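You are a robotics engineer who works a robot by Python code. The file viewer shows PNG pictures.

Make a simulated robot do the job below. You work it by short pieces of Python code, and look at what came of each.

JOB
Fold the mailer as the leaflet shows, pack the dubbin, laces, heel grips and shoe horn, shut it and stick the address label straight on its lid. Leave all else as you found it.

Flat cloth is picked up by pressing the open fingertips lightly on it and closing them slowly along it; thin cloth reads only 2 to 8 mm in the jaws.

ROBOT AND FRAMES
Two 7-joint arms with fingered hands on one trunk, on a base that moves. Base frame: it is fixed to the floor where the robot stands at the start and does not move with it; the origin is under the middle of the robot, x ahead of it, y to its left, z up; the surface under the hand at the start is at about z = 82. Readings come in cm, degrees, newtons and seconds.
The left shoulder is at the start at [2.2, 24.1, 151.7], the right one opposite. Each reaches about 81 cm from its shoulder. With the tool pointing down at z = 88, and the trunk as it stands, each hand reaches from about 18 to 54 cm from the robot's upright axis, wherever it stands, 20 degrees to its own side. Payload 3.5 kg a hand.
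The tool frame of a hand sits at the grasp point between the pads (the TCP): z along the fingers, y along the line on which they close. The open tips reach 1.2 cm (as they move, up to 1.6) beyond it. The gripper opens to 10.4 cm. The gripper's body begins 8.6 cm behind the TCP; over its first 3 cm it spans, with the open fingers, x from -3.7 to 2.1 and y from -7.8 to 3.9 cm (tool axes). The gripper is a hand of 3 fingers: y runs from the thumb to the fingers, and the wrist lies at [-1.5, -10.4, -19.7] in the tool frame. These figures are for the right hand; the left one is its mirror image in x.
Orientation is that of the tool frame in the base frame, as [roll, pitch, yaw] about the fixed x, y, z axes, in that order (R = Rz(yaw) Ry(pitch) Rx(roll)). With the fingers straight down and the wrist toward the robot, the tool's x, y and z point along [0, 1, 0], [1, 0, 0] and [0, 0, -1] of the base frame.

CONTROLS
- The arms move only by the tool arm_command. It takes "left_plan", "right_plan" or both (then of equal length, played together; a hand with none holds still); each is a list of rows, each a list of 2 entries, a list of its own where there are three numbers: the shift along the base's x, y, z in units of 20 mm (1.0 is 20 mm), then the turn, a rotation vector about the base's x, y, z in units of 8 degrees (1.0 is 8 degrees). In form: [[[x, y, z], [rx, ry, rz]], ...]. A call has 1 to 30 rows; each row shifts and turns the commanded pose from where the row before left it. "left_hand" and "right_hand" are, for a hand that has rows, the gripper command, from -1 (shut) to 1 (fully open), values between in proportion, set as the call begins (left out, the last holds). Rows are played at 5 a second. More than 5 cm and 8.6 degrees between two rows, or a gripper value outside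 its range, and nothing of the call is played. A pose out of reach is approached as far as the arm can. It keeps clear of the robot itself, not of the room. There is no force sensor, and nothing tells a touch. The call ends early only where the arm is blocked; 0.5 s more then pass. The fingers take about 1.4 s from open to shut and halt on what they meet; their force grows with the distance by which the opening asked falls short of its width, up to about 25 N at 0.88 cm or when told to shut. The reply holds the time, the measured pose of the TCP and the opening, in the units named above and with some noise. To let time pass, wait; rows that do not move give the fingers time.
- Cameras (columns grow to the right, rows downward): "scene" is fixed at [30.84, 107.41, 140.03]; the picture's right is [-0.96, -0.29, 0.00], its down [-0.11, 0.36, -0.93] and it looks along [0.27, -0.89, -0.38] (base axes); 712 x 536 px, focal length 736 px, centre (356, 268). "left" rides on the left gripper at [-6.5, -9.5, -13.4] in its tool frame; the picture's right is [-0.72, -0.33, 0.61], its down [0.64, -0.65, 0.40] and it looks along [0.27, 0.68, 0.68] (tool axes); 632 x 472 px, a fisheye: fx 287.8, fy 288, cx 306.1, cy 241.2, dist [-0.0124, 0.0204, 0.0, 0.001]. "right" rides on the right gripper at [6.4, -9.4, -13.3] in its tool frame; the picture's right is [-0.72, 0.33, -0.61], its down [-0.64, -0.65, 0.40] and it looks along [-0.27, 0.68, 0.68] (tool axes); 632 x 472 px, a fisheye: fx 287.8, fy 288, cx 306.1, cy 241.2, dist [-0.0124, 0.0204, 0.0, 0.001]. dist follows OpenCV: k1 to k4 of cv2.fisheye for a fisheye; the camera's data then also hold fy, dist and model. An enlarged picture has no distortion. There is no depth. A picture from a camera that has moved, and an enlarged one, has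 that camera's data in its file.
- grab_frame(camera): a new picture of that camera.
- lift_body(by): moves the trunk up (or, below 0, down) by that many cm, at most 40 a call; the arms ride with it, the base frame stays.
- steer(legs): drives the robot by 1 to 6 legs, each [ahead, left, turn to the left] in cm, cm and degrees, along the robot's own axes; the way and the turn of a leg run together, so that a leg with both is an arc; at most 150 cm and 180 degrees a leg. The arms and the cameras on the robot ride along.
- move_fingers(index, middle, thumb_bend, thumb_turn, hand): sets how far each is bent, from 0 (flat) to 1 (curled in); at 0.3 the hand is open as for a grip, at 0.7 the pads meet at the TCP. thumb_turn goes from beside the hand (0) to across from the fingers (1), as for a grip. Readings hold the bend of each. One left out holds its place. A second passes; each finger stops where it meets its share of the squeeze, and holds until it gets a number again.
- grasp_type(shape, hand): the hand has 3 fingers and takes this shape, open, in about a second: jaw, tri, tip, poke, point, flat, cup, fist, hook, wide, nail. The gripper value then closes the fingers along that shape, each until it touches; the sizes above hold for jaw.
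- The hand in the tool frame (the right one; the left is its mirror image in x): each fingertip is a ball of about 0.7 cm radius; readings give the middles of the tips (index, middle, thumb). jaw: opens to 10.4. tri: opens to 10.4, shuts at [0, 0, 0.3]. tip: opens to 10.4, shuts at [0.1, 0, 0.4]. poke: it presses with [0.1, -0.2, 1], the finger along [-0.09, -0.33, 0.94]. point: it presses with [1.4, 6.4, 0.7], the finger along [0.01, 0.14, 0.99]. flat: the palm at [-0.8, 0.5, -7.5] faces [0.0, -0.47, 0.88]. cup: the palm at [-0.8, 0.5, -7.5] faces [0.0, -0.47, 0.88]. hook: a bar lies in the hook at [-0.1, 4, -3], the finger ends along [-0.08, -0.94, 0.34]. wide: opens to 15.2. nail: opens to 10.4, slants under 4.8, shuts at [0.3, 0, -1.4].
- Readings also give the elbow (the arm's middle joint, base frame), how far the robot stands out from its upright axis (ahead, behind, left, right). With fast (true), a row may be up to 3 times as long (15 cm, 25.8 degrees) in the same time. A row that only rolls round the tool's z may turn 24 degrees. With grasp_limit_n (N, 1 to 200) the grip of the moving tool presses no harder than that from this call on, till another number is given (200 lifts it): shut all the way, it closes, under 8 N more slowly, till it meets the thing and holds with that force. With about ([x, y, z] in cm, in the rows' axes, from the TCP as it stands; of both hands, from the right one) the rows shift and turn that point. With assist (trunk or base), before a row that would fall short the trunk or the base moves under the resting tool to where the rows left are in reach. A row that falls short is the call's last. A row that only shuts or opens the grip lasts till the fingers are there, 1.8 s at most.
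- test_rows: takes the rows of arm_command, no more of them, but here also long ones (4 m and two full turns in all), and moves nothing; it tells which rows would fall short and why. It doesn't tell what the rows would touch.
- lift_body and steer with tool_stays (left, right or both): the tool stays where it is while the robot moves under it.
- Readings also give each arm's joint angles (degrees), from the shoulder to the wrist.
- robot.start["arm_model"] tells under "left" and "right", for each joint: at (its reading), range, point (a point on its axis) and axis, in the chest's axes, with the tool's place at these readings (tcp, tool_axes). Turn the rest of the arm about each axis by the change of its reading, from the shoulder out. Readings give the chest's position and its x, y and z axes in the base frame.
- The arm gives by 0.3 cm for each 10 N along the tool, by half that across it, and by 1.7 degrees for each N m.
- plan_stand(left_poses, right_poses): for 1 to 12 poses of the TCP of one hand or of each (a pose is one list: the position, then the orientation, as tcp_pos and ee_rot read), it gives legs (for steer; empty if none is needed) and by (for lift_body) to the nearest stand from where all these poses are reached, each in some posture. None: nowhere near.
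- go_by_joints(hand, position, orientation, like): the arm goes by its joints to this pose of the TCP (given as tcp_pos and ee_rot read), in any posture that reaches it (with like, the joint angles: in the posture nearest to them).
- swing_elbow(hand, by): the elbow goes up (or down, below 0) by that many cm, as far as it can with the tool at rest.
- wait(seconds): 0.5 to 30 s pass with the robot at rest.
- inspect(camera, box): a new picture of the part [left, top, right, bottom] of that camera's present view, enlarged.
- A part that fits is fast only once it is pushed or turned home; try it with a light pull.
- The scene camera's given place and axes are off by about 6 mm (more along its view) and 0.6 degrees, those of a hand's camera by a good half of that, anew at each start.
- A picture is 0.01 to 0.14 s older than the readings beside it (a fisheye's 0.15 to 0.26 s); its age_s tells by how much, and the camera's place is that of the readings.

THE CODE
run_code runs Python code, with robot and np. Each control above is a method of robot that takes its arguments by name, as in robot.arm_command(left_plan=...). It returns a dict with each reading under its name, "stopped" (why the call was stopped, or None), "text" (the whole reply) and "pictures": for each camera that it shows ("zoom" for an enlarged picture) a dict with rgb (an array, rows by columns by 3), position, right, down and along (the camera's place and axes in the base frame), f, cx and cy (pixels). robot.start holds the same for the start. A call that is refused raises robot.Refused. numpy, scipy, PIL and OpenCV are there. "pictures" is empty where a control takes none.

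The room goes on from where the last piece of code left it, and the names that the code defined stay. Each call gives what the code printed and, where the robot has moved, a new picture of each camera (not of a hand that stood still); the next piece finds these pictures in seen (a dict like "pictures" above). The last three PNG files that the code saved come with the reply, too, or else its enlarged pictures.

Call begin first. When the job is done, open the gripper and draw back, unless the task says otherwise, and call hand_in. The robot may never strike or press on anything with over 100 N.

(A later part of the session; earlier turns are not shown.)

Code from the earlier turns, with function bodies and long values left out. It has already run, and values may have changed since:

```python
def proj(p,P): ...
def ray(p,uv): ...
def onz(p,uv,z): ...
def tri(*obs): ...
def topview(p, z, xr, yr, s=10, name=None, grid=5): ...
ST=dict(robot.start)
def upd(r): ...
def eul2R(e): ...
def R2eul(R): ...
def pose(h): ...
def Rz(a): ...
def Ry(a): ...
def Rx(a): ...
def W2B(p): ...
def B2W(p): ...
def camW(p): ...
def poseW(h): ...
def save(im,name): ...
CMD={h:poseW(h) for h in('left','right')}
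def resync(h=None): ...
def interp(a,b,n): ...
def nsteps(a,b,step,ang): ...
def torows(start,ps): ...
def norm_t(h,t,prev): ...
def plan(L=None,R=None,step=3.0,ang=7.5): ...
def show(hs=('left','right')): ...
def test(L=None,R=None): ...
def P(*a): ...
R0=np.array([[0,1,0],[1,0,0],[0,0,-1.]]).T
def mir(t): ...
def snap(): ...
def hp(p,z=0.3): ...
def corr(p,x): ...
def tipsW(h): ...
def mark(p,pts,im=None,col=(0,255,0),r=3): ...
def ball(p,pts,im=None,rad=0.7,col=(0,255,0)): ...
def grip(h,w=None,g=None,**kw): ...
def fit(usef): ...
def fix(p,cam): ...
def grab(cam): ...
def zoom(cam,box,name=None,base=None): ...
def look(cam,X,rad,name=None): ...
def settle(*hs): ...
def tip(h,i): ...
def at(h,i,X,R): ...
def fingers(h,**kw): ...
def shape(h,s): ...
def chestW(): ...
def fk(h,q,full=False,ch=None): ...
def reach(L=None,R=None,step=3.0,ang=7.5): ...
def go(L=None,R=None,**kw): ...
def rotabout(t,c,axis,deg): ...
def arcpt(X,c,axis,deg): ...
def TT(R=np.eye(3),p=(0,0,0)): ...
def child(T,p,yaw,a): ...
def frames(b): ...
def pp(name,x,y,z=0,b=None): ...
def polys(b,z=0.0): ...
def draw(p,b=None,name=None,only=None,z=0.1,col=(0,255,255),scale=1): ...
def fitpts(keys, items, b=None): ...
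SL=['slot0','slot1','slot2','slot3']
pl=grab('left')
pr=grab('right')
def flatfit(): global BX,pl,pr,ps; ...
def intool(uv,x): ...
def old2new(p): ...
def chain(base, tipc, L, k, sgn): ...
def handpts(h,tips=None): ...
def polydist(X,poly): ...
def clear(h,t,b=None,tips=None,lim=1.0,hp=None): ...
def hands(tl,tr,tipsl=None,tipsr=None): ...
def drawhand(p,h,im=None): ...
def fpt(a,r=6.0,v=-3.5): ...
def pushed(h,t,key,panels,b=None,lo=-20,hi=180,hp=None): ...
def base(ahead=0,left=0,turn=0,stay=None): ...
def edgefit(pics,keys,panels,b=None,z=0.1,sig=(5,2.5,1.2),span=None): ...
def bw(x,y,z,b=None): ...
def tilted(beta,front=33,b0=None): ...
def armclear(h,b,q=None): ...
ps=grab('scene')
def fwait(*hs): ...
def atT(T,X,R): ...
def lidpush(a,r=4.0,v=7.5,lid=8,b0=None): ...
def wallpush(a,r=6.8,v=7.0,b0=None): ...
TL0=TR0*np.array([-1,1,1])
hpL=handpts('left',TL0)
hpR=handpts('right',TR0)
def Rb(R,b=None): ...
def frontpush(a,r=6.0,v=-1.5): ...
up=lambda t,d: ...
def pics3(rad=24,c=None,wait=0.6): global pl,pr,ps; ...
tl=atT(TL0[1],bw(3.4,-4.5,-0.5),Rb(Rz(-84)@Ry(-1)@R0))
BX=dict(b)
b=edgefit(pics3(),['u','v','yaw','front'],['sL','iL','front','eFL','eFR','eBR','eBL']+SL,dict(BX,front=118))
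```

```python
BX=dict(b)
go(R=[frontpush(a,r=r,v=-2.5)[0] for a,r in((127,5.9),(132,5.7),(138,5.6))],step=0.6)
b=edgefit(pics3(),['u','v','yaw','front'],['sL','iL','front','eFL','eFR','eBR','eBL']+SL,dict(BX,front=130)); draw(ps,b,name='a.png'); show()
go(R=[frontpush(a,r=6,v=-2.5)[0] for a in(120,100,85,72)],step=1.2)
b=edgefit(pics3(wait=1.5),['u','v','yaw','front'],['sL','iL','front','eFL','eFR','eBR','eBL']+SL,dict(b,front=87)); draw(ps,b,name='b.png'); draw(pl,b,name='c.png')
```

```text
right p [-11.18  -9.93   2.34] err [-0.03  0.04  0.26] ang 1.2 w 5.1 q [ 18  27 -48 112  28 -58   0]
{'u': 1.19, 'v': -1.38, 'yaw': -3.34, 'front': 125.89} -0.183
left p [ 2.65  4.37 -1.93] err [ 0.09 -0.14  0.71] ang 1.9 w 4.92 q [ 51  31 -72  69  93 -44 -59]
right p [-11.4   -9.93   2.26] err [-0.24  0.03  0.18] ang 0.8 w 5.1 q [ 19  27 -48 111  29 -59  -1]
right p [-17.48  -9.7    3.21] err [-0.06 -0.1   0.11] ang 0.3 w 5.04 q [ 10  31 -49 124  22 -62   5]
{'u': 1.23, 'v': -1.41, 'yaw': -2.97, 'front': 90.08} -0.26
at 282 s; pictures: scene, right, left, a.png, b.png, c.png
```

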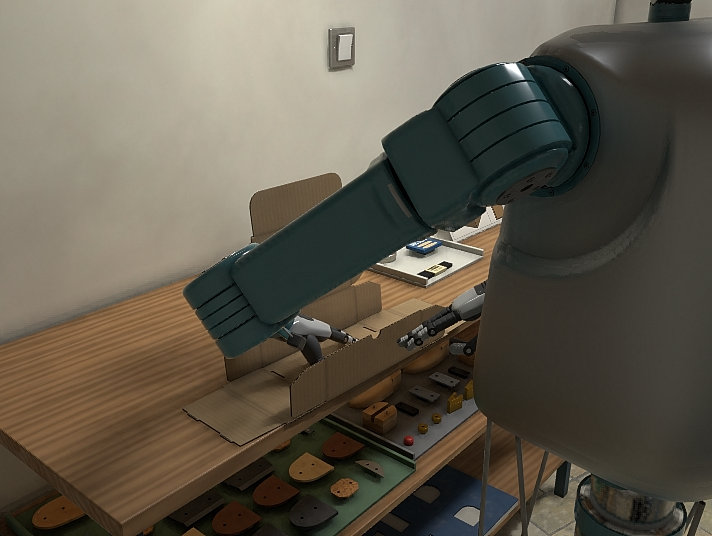

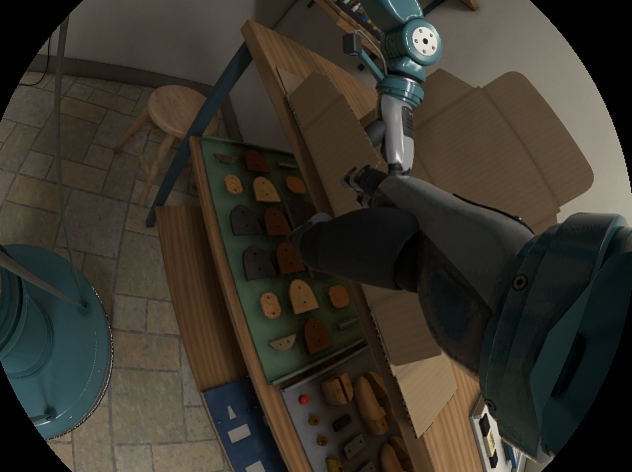

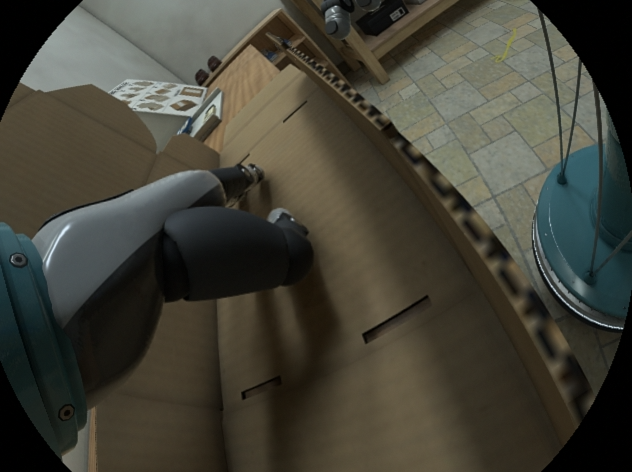

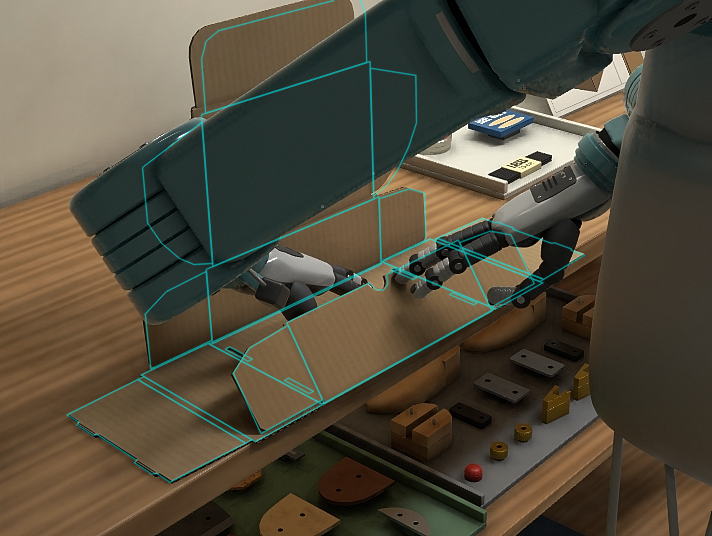

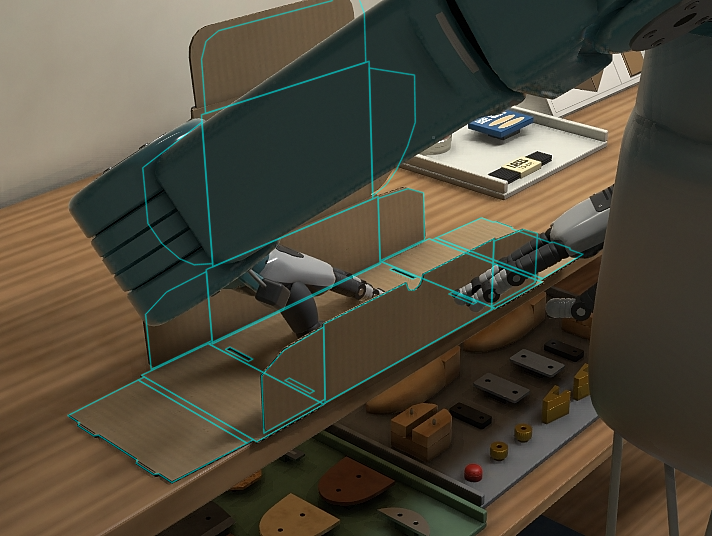

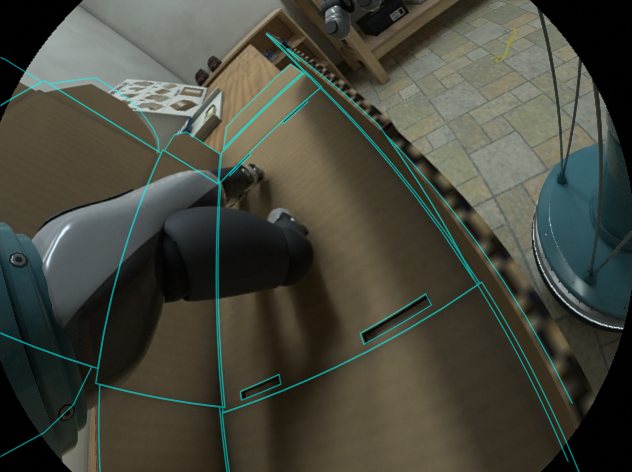

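```python
BX=dict(b)
go(R=[CMD['right'][0]+P(-1,-6,2),(P(-12,-34,10),Rz(60)@R0)])
go(L=[up(CMD['left'],(0,0,3)),up(CMD['left'],(-2,6,5)),up(CMD['left'],(-3,28,9))],step=2)
base(0,0,10.7,'both'); base(1.5,-1.5,0,'both')
for h in('left','right'): upd(robot.grasp_type(shape='wide',hand=h))
fwait('left','right'); show()
def side(sg,pitch,head=90):
    # hand on side sg (+1 left, -1 right), tool y along +u, tool z pointing inward and pitch degrees down
    z=P(0,-sg*np.cos(np.radians(pitch)),-np.sin(np.radians(pitch))); y=P(1,0,0); return np.array([np.cross(y,z),y,z]).T
tl=(P(0,30,8),side(1,22)); tr=(P(0,-30,8),side(-1,22))
print(reach(L=[tl,P(0,18,3.5),P(0,9,3.5)])); print(reach(R=[tr,P(0,-18,3.5),P(0,-9,3.5)]))
```

```text
right p [-12.12 -34.16  10.07] err [-0.12 -0.16  0.07] ang 0.3 w 5.09 q [ 29  61 -36 103  90 -61 -50]
left p [-0.45 32.65  6.31] err [-0.02  0.13 -0.05] ang 0.2 w 5.11 q [ 42  71 -61  82 119 -58 -87]
robot [-47.49   1.2 ] 0.10000000000000142
robot [-45.81  -0.09] -0.3999999999999986
left [[-0.56, 8.28, -1.52], [1.17, 8.34, -1.25], [0.0, -8.41, -1.5]] [0.14, 0.16, 0.0, 1.0]
right [[0.71, 8.32, -1.52], [-1.15, 8.34, -1.31], [-0.05, -8.45, -1.53]] [0.14, 0.16, 0.0, 1.0]
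left p [-0.54 32.55  6.51] err [-0.   -0.21  0.29] ang 0.1 w 15.21 q [ 53  56 -64  74 111 -67 -86]
right p [-12.03 -33.99  10.01] err [ 0.2   0.12 -0.12] ang 0.1 w 15.2 q [  5  87 -32 116 103 -35 -50]
every row is in reach
left fingertips at the last pose, as now bent (base frame): [[75.1, 16.1, 86.8], [75.4, 16.4, 85.2], [59.9, 22.7, 86.2]]
every row is in reach
right fingertips at the last pose, as now bent (base frame): [[67.5, -2.7, 86.6], [67.3, -3.1, 84.9], [51.9, 3.5, 86.0]]
at 295 s; pictures: scene, right, left
```

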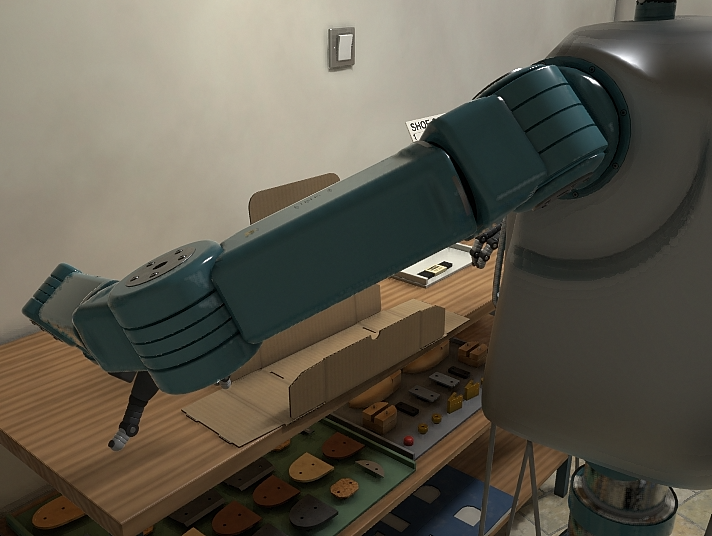

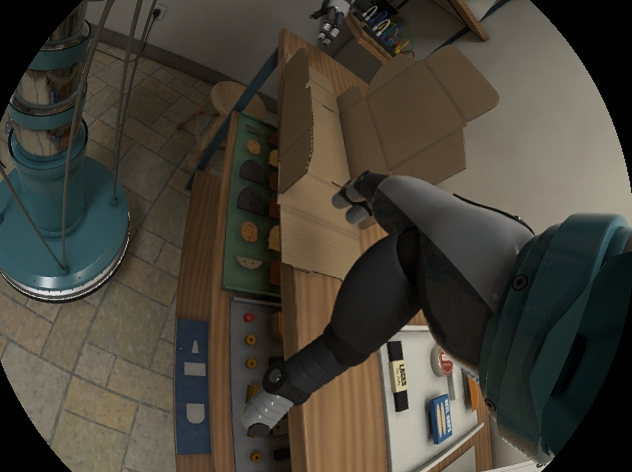

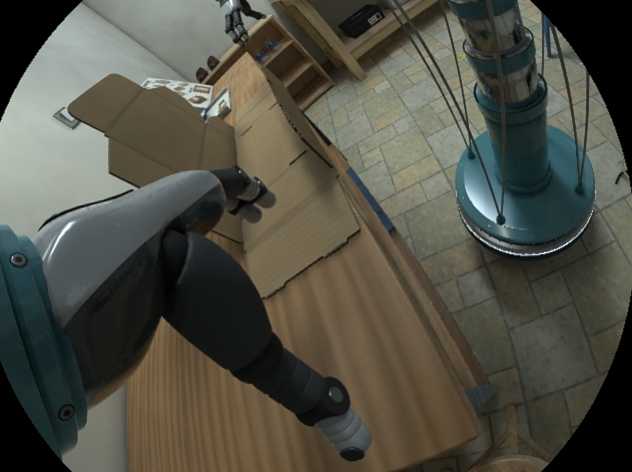

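```python
tl=(P(0,27,7),side(1,22)); tr=(P(-1,-28,7),side(-1,22))
go(L=[up(tl,(0,2,3)),tl],R=[up(tr,(-4,-1,3)),tr]); print(B2W(ST['left_elbow']),B2W(ST['right_elbow']))
KA=['sL','iL','sR','iR','front','eFL','eFR','eBR','eBL','lid','dL','dR','tuck']+SL
b=edgefit(pics3(),['u','v','yaw','front','back','lid'],KA,BX); draw(ps,b,name='a.png'); draw(pl,b,name='b.png'); draw(pr,b,name='c.png'); BX=dict(b)
```

```text
left p [ 0.07 26.85  7.12] err [ 0.07 -0.15  0.12] ang 0.3 w 15.21 q [ 13  49 -28  74 141 -43 -29]
right p [ -0.98 -27.98   6.91] err [ 0.02  0.02 -0.09] ang 0.4 w 15.2 q [  9  48 -22  74 137 -46 -27]
[-35.29  45.97  25.56] [-36.63 -45.99  24.74]
{'u': 1.05, 'v': -1.2, 'yaw': -2.9, 'front': 91.66, 'back': 83.24, 'lid': 1.79} -0.287
at 300 s; pictures: scene, right, left, a.png, b.png, c.png
```

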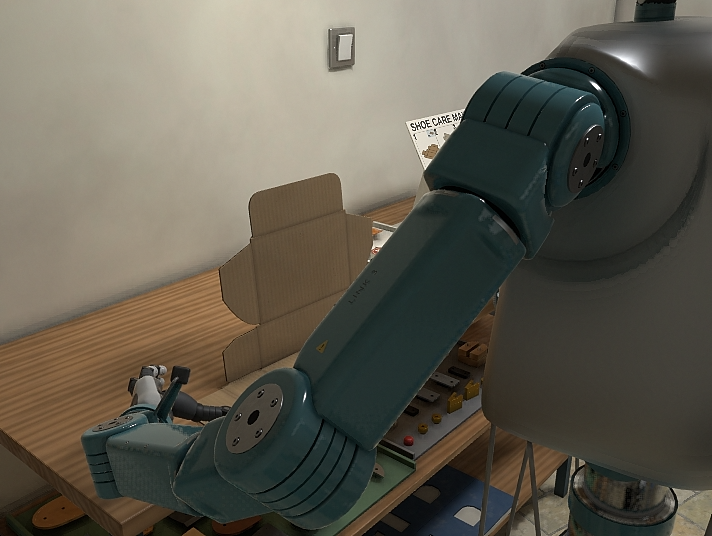

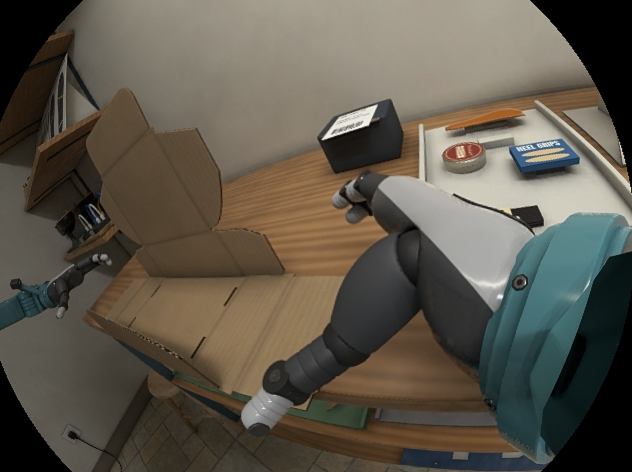

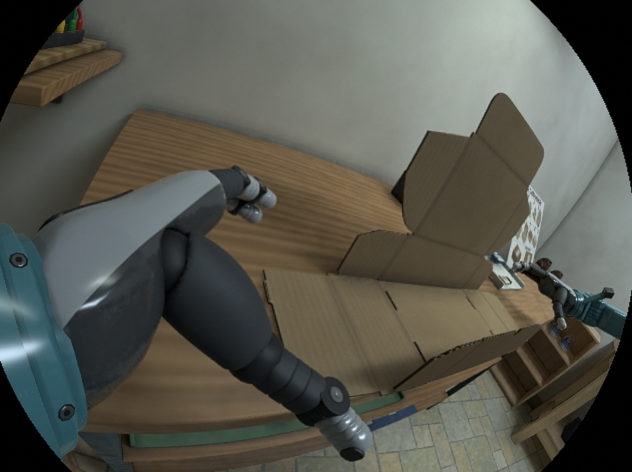

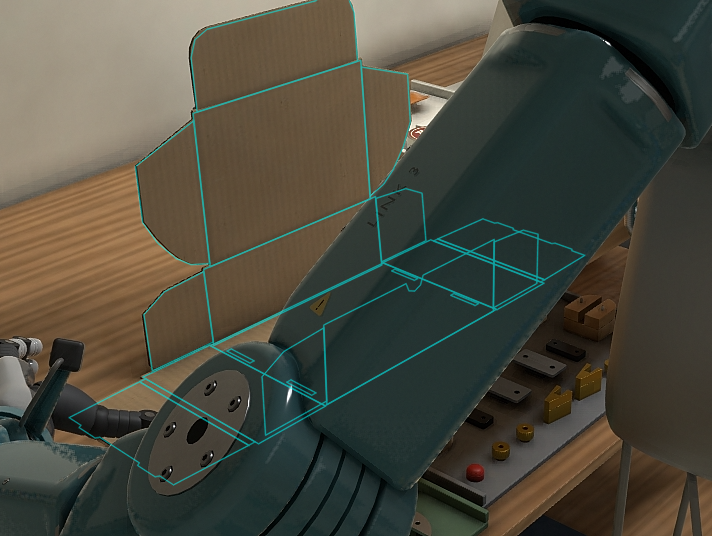

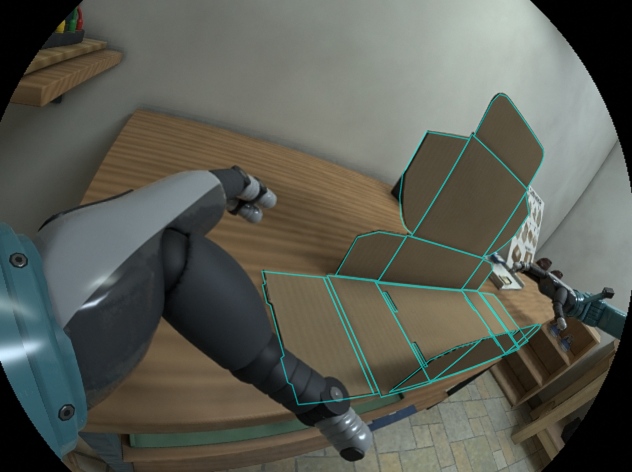

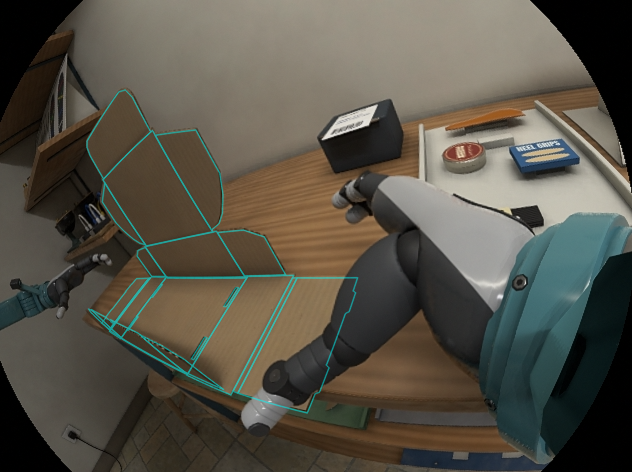

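```python
for w in(1,20):
    b=edgefit(pics3(wait=w),['front','back','lid'],KA,BX,sig=(2.5,1.2))
    print(tri((pl,proj(pl,pp('tuck',6.7,0,0,b))),(pr,proj(pr,pp('tuck',6.7,0,0,b))))[0])
zl=look('left',pp('front',5,-8),9); zr=look('right',pp('front',5,8),9)
b=edgefit([zl,zr],['front'],['front','eFL','eFR'],b,z=0)
draw(zl,b,name='a.png',z=0); draw(zr,b,name='b.png',z=0)
```

```text
{'front': 91.41, 'back': 83.26, 'lid': 1.74} -0.285
[10.85 -1.7  27.95]
{'front': 91.42, 'back': 83.2, 'lid': 1.82} -0.286
[10.86 -1.7  27.95]
{'front': 91.01} -0.186
at 321 s; pictures: scene, a.png, b.png
```

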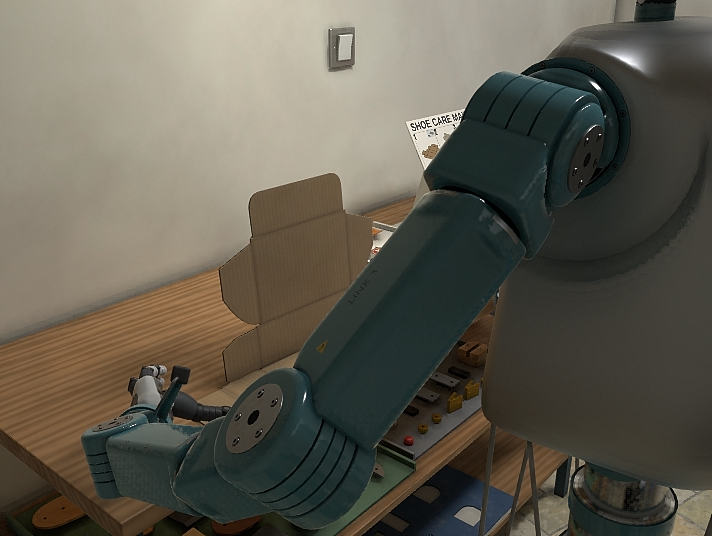

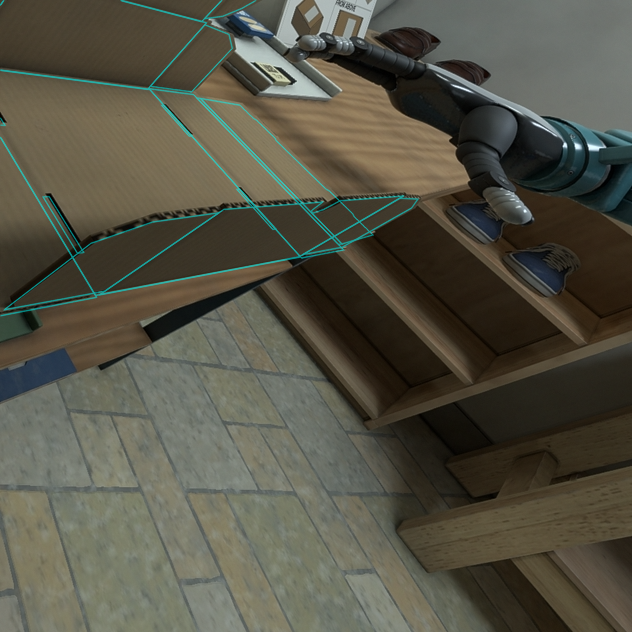

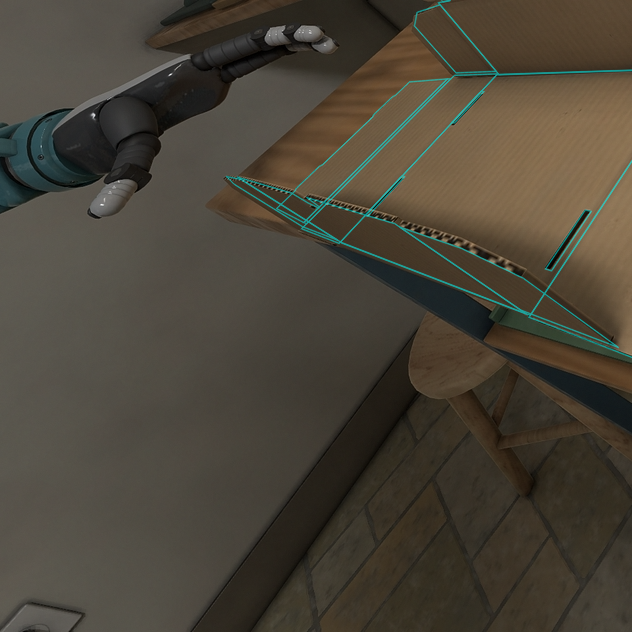

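```python
def jawtips(h,w):
    z=np.interp(w,[0,10.4,13,15.2],[0.35,0.3,-0.5,-1.45]); y=w/2+0.72
    T=np.array([[0.6,y,z],[-1.12,y,z+0.1],[0,-y,z-0.05]]); return T*(np.array([-1,1,1]) if h=='left' else 1)
def earpose(sg,w,vt,b=None,zt=3.4,pitch=22):
    R=side(sg,pitch); z=np.interp(w,[0,10.4,13,15.2],[0.35,0.3,-0.5,-1.45]); p=P(0.15,sg*vt,zt)-R[:,2]*z
    return (bw(*p,b),Rb(R,b))
SEQ=[(15.2,17.2),(13,17.0),(11,16.6),(9,16.1),(7,15.4),(5.4,14.5),(4,13.3),(3,12),(2.6,10.7),(2.8,9.6),(3.0,8.9)]
for w,vt in SEQ:
    t=earpose(1,w,vt); hp=handpts('left',jawtips('left',w))
    a=pushed('left',t,'eFL',['eFL'],hp=hp,hi=140); c=pushed('left',t,'eBL',['eBL'],hp=hp,hi=140)
    print(w,vt,a,c,{k:v for k,v in clear('left',t,hp=hp,lim=1.5).items() if k[0]!='e'})
go(L=earpose(1,15.2,20),R=earpose(-1,15.2,20)); settle('left','right')
go(L=earpose(1,15.2,17.3),R=earpose(-1,15.2,17.3),step=0.8)
pics3(); draw(pl,name='a.png',scale=1.5); draw(pr,name='b.png',scale=1.5)
```

```text
15.2 17.2 (0, {'eFL': ('t3', -0.2)}) (4, {'eBL': ('i3', -0.1)}) {}
13 17.0 (10, {'eFL': ('t3', -0.2)}) (12, {'eBL': ('i3', -0.2)}) {'sL': ('m3', 1.3)}
11 16.6 (22, {'eFL': ('t3', -0.0)}) (22, {'eBL': ('i3', -0.2)}) {'sL': ('m3', 1.3)}
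9 16.1 (32, {'eFL': ('t3', -0.0)}) (34, {'eBL': ('i3', -0.1)}) {'sL': ('m3', 1.3)}
7 15.4 (44, {'eFL': ('t3', -0.1)}) (48, {'eBL': ('i3', -0.1)}) {'sL': ('m3', 1.3)}
5.4 14.5 (58, {'eFL': ('t3', -0.0)}) (60, {'eBL': ('i3', -0.2)}) {'sL': ('m3', 1.3)}
4 13.3 (74, {'eFL': ('t3', -0.0)}) (76, {'eBL': ('i3', -0.1)}) {'sL': ('m3', 1.3)}
3 12 (88, {'eFL': ('t3', -0.2)}) (92, {'eBL': ('i3', -0.0)}) {'sL': ('m3', 1.3)}
2.6 10.7 (104, {'eFL': ('t3', -0.0)}) (106, {'eBL': ('i3', -0.0)}) {'base': ('m3', 1.3), 'sL': ('m3', 1.3)}
2.8 9.6 (116, {'eFL': ('t3', -0.0)}) (116, {'eBL': ('i3', -0.1)}) {'base': ('m3', 1.3)}
3.0 8.9 (122, {'eFL': ('t3', -0.1)}) (124, {'eBL': ('i3', -0.0)}) {'base': ('m3', 1.3)}
left p [ 2.14 17.18  3.01] err [-0.   -0.24  0.15] ang 0.4 w 15.21 q [ 20  36 -34  67 133 -39 -30]
right p [  0.3  -19.95   2.96] err [ 0.04 -0.11  0.1 ] ang 0.5 w 15.2 q [ 11  38 -28  75 132 -34 -28]
left p [ 2.22 17.37  2.8 ] err [ 0.08 -0.05 -0.06] ang 0.3 w 15.21 q [ 20  36 -35  67 133 -39 -29]
right p [  0.31 -19.81   2.85] err [ 0.05  0.03 -0.01] ang 0.2 w 15.2 q [ 11  38 -28  75 132 -34 -28]
left p [ 2.13 15.05  3.08] err [0.12 0.32 0.22] ang 0.5 w 15.21 q [ 20  35 -36  70 130 -36 -27]
right p [  0.49 -17.26   2.77] err [ 0.1  -0.12 -0.09] ang 0.4 w 15.2 q [ 12  36 -30  77 129 -30 -26]
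at 325 s; pictures: scene, right, left, a.png, b.png
```

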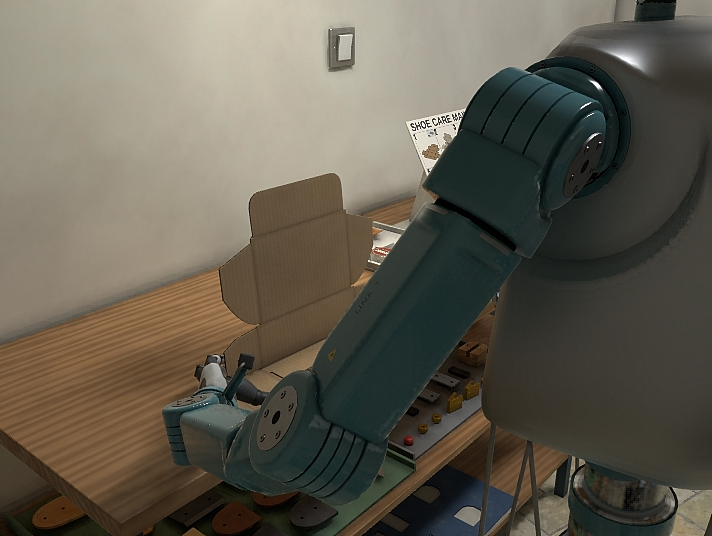

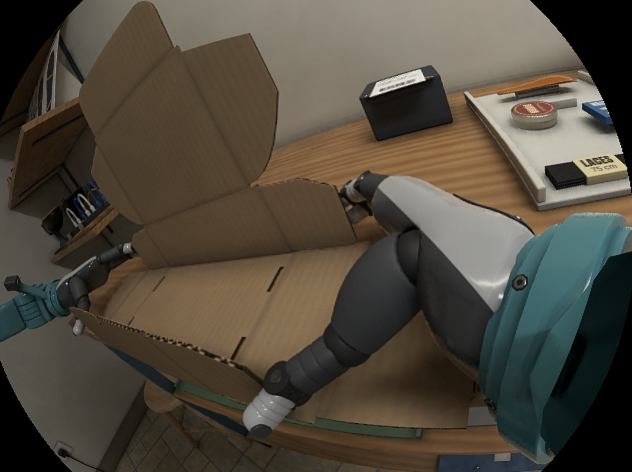

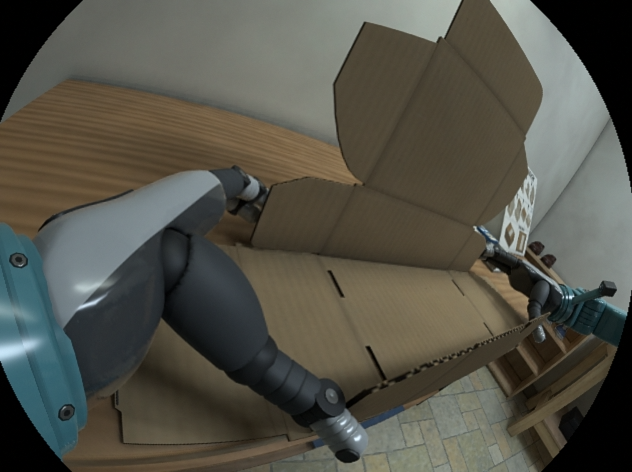

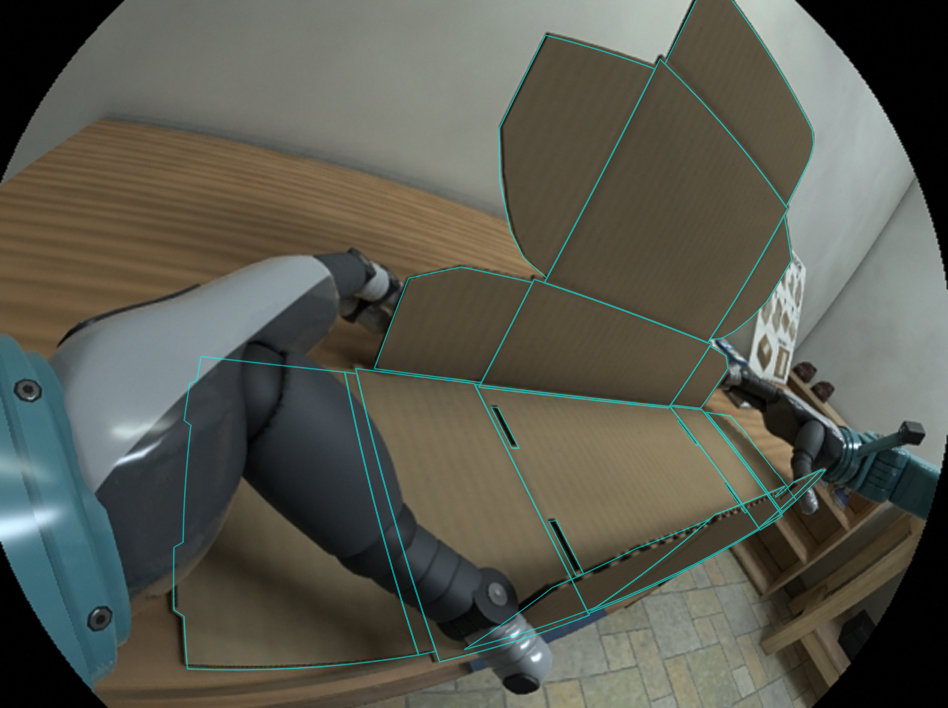

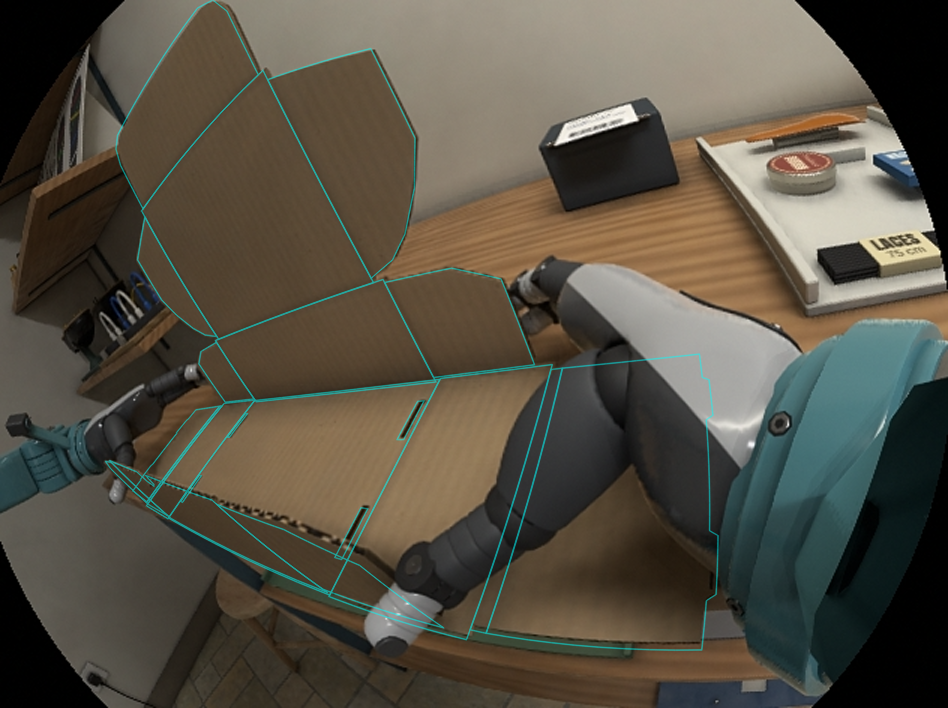

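```python
G=lambda w,W=15.2: float(np.clip(w/W*2-1,-1,1))
B0=dict(BX); B1=dict(BX,u=-0.3,v=-0.5,yaw=0)
def mixb(k): return dict(BX,**{n:B0[n]+(B1[n]-B0[n])*k for n in('u','v','yaw')})
for w,vt,k in[(13.8,17.1,0),(12.5,16.8,0),(11,16.5,0.3),(10,16.3,0.7),(9,16.1,1),(7,15.4,1)]:
    go(L=earpose(1,w,vt,mixb(k)),R=earpose(-1,w,vt,mixb(k)),gl=G(w),gr=G(w),step=0.5,quiet=True); print(w,ST['left_width'],ST['right_width'])
b=dict(B1,eFL=40,eFR=40,eBL=40,eBR=40,front=93,back=90,lid=0)
b=edgefit(pics3(),['u','v','yaw','front','back'],['base','sL','sR','front','lid','dL','dR','tuck']+SL,b)
draw(pl,b,name='a.png',scale=1.5); draw(pr,b,name='b.png',scale=1.5); show()
```

```text
13.8 14.46 14.46
12.5 14.37 14.21
11 14.37 13.65
10 14.07 10.91
9 12.63 7.51
7 9.29 6.04
{'u': -0.17, 'v': -0.55, 'yaw': -0.33, 'front': 94.69, 'back': 93.21} -0.25
left p [-0.04 15.27  3.57] err [0.11 0.08 0.05] ang 0.3 w 7.96 q [ 14  39 -36  79 132 -28 -26]
right p [ -0.11 -16.24   3.44] err [ 0.04 -0.04 -0.08] ang 0.3 w 6.03 q [ 12  37 -32  78 128 -31 -25]
at 331 s; pictures: scene, right, left, a.png, b.png
```

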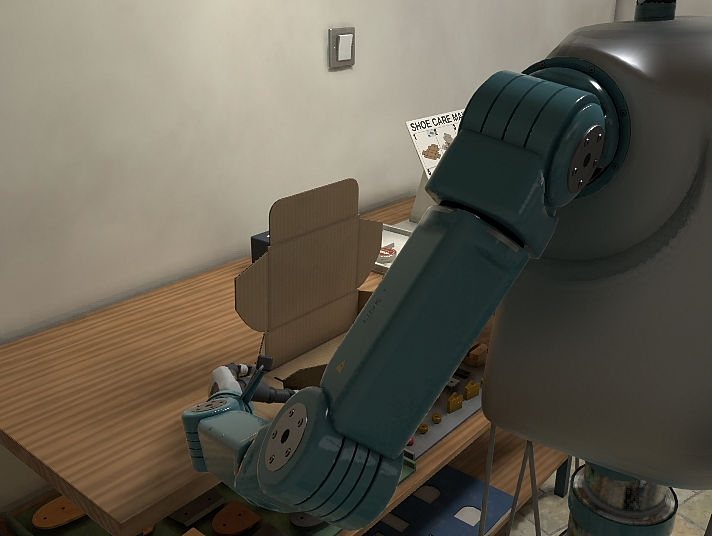

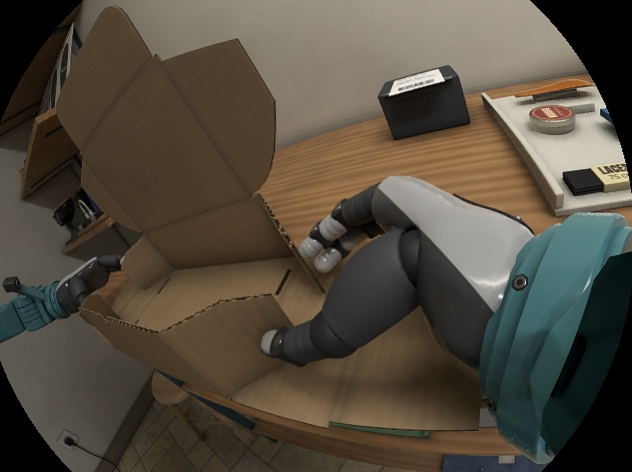

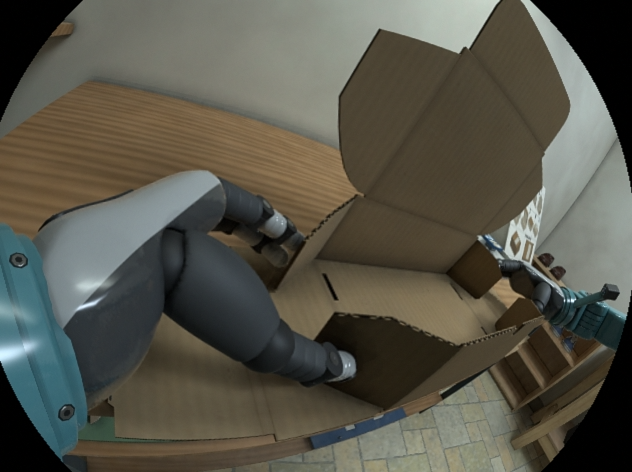

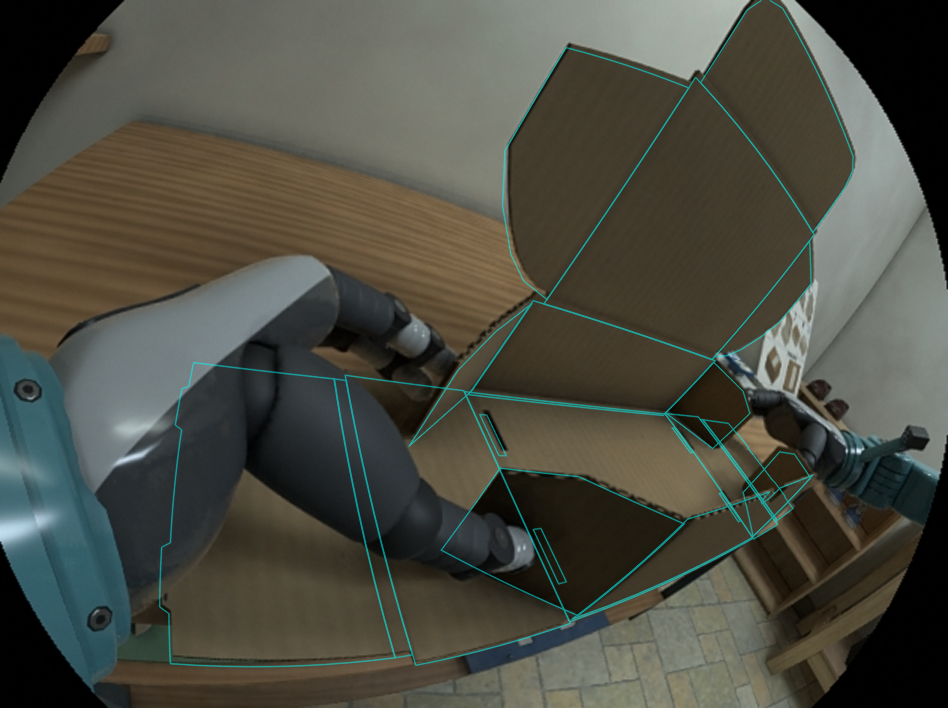

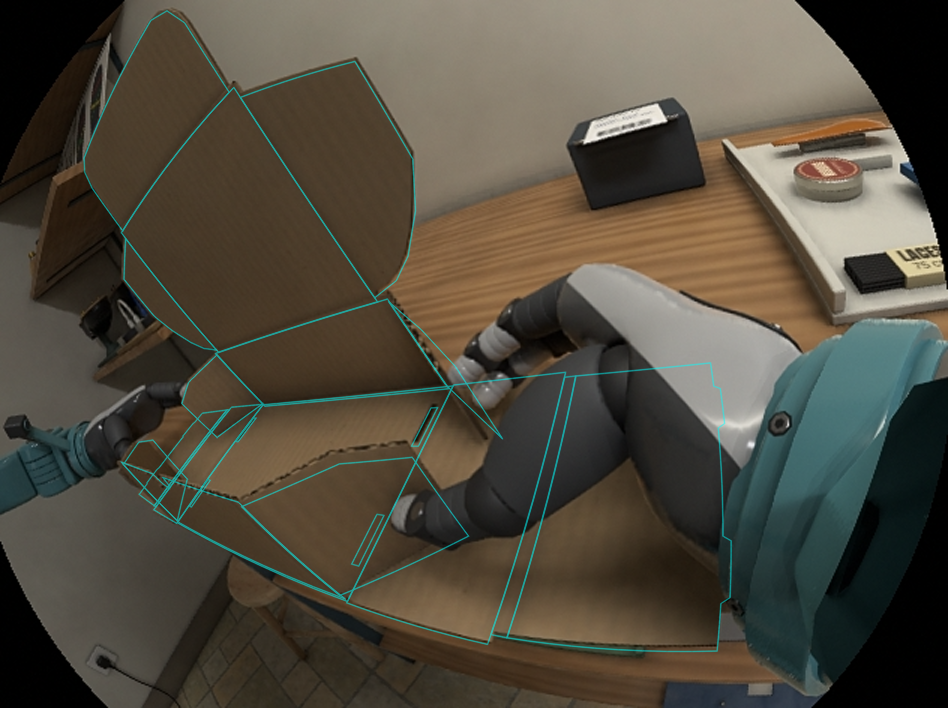

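```python
BX=dict(b); fwait('left','right'); print(ST['left_width'],ST['right_width'])
for w,vt in[(5.6,14.6),(4.4,13.5),(3.4,12.3)]:
    go(L=earpose(1,w,vt,B1),R=earpose(-1,w,vt,B1),gl=G(w),gr=G(w),step=0.4,quiet=True); upd(robot.wait(seconds=0.8)); print(w,ST['left_width'],ST['right_width'])
b=dict(BX,eFL=85,eFR=85,eBL=85,eBR=85,front=92,back=90,lid=0)
b=edgefit(pics3(),['u','v','yaw','front','back'],['base','sL','sR','front','lid','dL','dR','tuck']+SL,b)
draw(pl,b,name='a.png',scale=1.5); draw(pr,b,name='b.png',scale=1.5); show(); print(tipsW('left'),tipsW('right'))
```

```text
left [[-0.55, 4.03, 0.47], [1.1, 3.89, 0.44], [0.01, -4.19, 0.25]] [0.45, 0.46, 0.46, 0.99]
right [[0.54, 3.55, 0.35], [-1.15, 3.68, 0.41], [-0.04, -3.98, 0.26]] [0.48, 0.47, 0.46, 1.0]
6.38 6.06
5.6 4.64 4.41
4.4 4.22 4.47
3.4 3.23 3.15
{'u': -0.36, 'v': 0.48, 'yaw': -0.05, 'front': 89.11, 'back': 86.04} -0.297
left p [-0.   12.16  3.58] err [0.15 0.05 0.06] ang 0.3 w 3.19 q [ 15  36 -38  81 129 -24 -24]
right p [ -0.21 -13.1    3.45] err [-0.06  0.   -0.07] ang 0.3 w 3.32 q [ 13  35 -35  80 125 -27 -22]
[[ 2.19 11.52  3.93]
 [ 2.26 12.2   2.39]
 [-2.31 11.9   3.43]] [[  2.06 -12.51   3.99]
 [  2.18 -13.16   2.31]
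 [ -2.5  -12.78   3.29]]
at 340 s; pictures: scene, right, left, a.png, b.png
```

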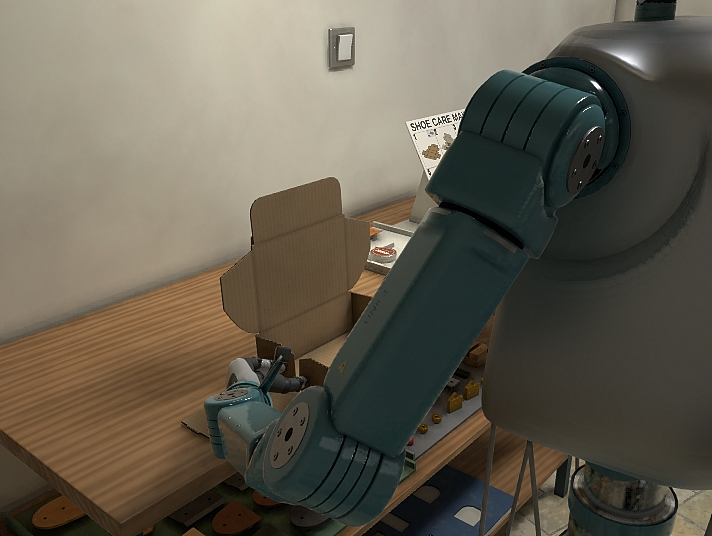

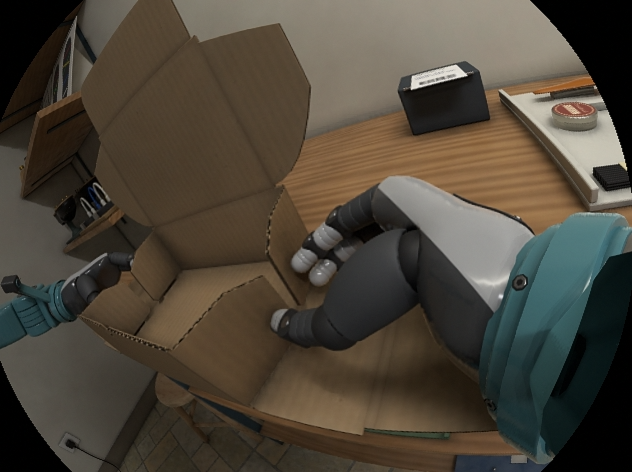

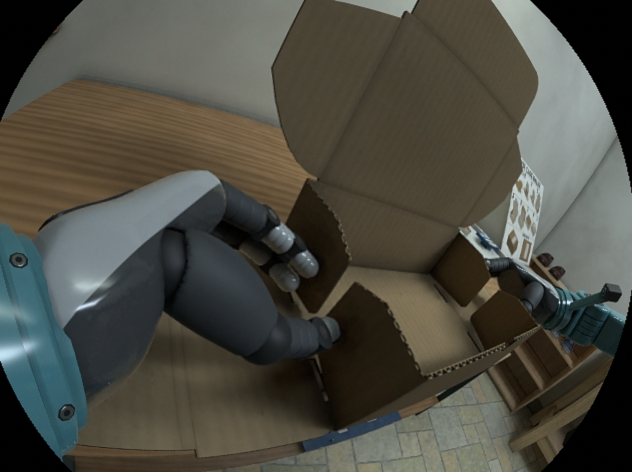

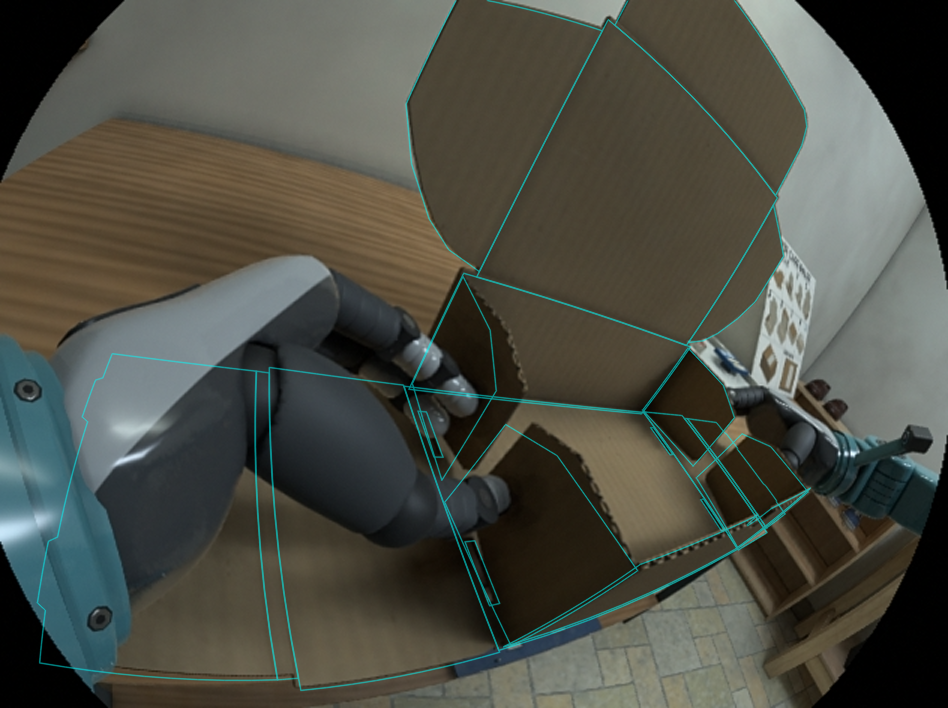

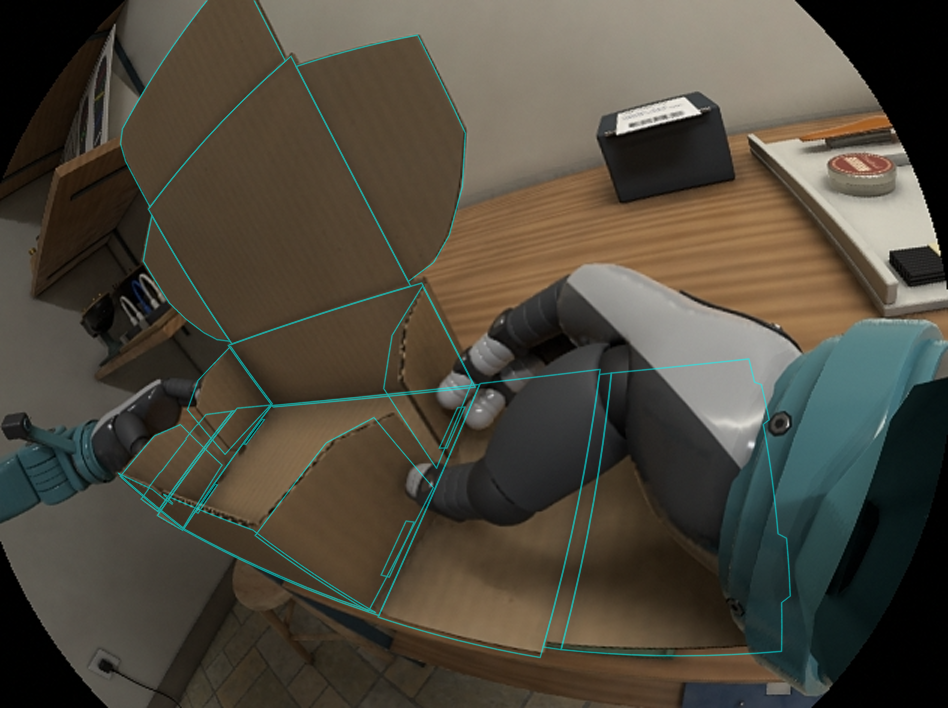

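```python
EK=['eFL','eBL','eFR','eBR']
def earfit(b,**kw):
    b=dict(b,**kw); pics3()
    b=edgefit([pl,pr,ps],['u','v','yaw','front','back'],['base','sL','sR','front','lid','dL','dR','tuck']+SL,b,span=2.5)
    for k in EK:
        best=None
        for d in(-12,0,12):
            import io,contextlib
            with contextlib.redirect_stdout(io.StringIO()) as f: c=edgefit([pl,pr],[k],[k],dict(b,**{k:b[k]+d}),z=0,sig=(4,2,1.2))
            s=float(f.getvalue().split()[-1])
            if best is None or s<best[0]: best=(s,c)
        b=best[1]
    print({k:b[k] for k in EK}); draw(pl,b,name='a.png',scale=1.5,z=0); draw(pr,b,name='b.png',scale=1.5,z=0); return b
b=earfit(b,eFL=97,eBL=97,eFR=78,eBR=78)
go(L=earpose(1,3.2,11.3,B1),R=earpose(-1,3.2,10.3,B1),step=0.4,quiet=True)
b=earfit(b,eFL=105,eBL=105,eFR=100,eBR=100)
```

```text
{'u': -0.37, 'v': 0.51, 'yaw': -0.24, 'front': 89.51, 'back': 85.95} -0.28
{'eFL': 97.9, 'eBL': 99.99, 'eFR': 82.74, 'eBR': 76.39}
{'u': -0.39, 'v': 0.52, 'yaw': -0.71, 'front': 89.73, 'back': 85.85} -0.278
{'eFL': 109.04, 'eBL': 111.88, 'eFR': 95.68, 'eBR': 101.57}
at 342 s; pictures: scene, right, left, a.png, b.png
```

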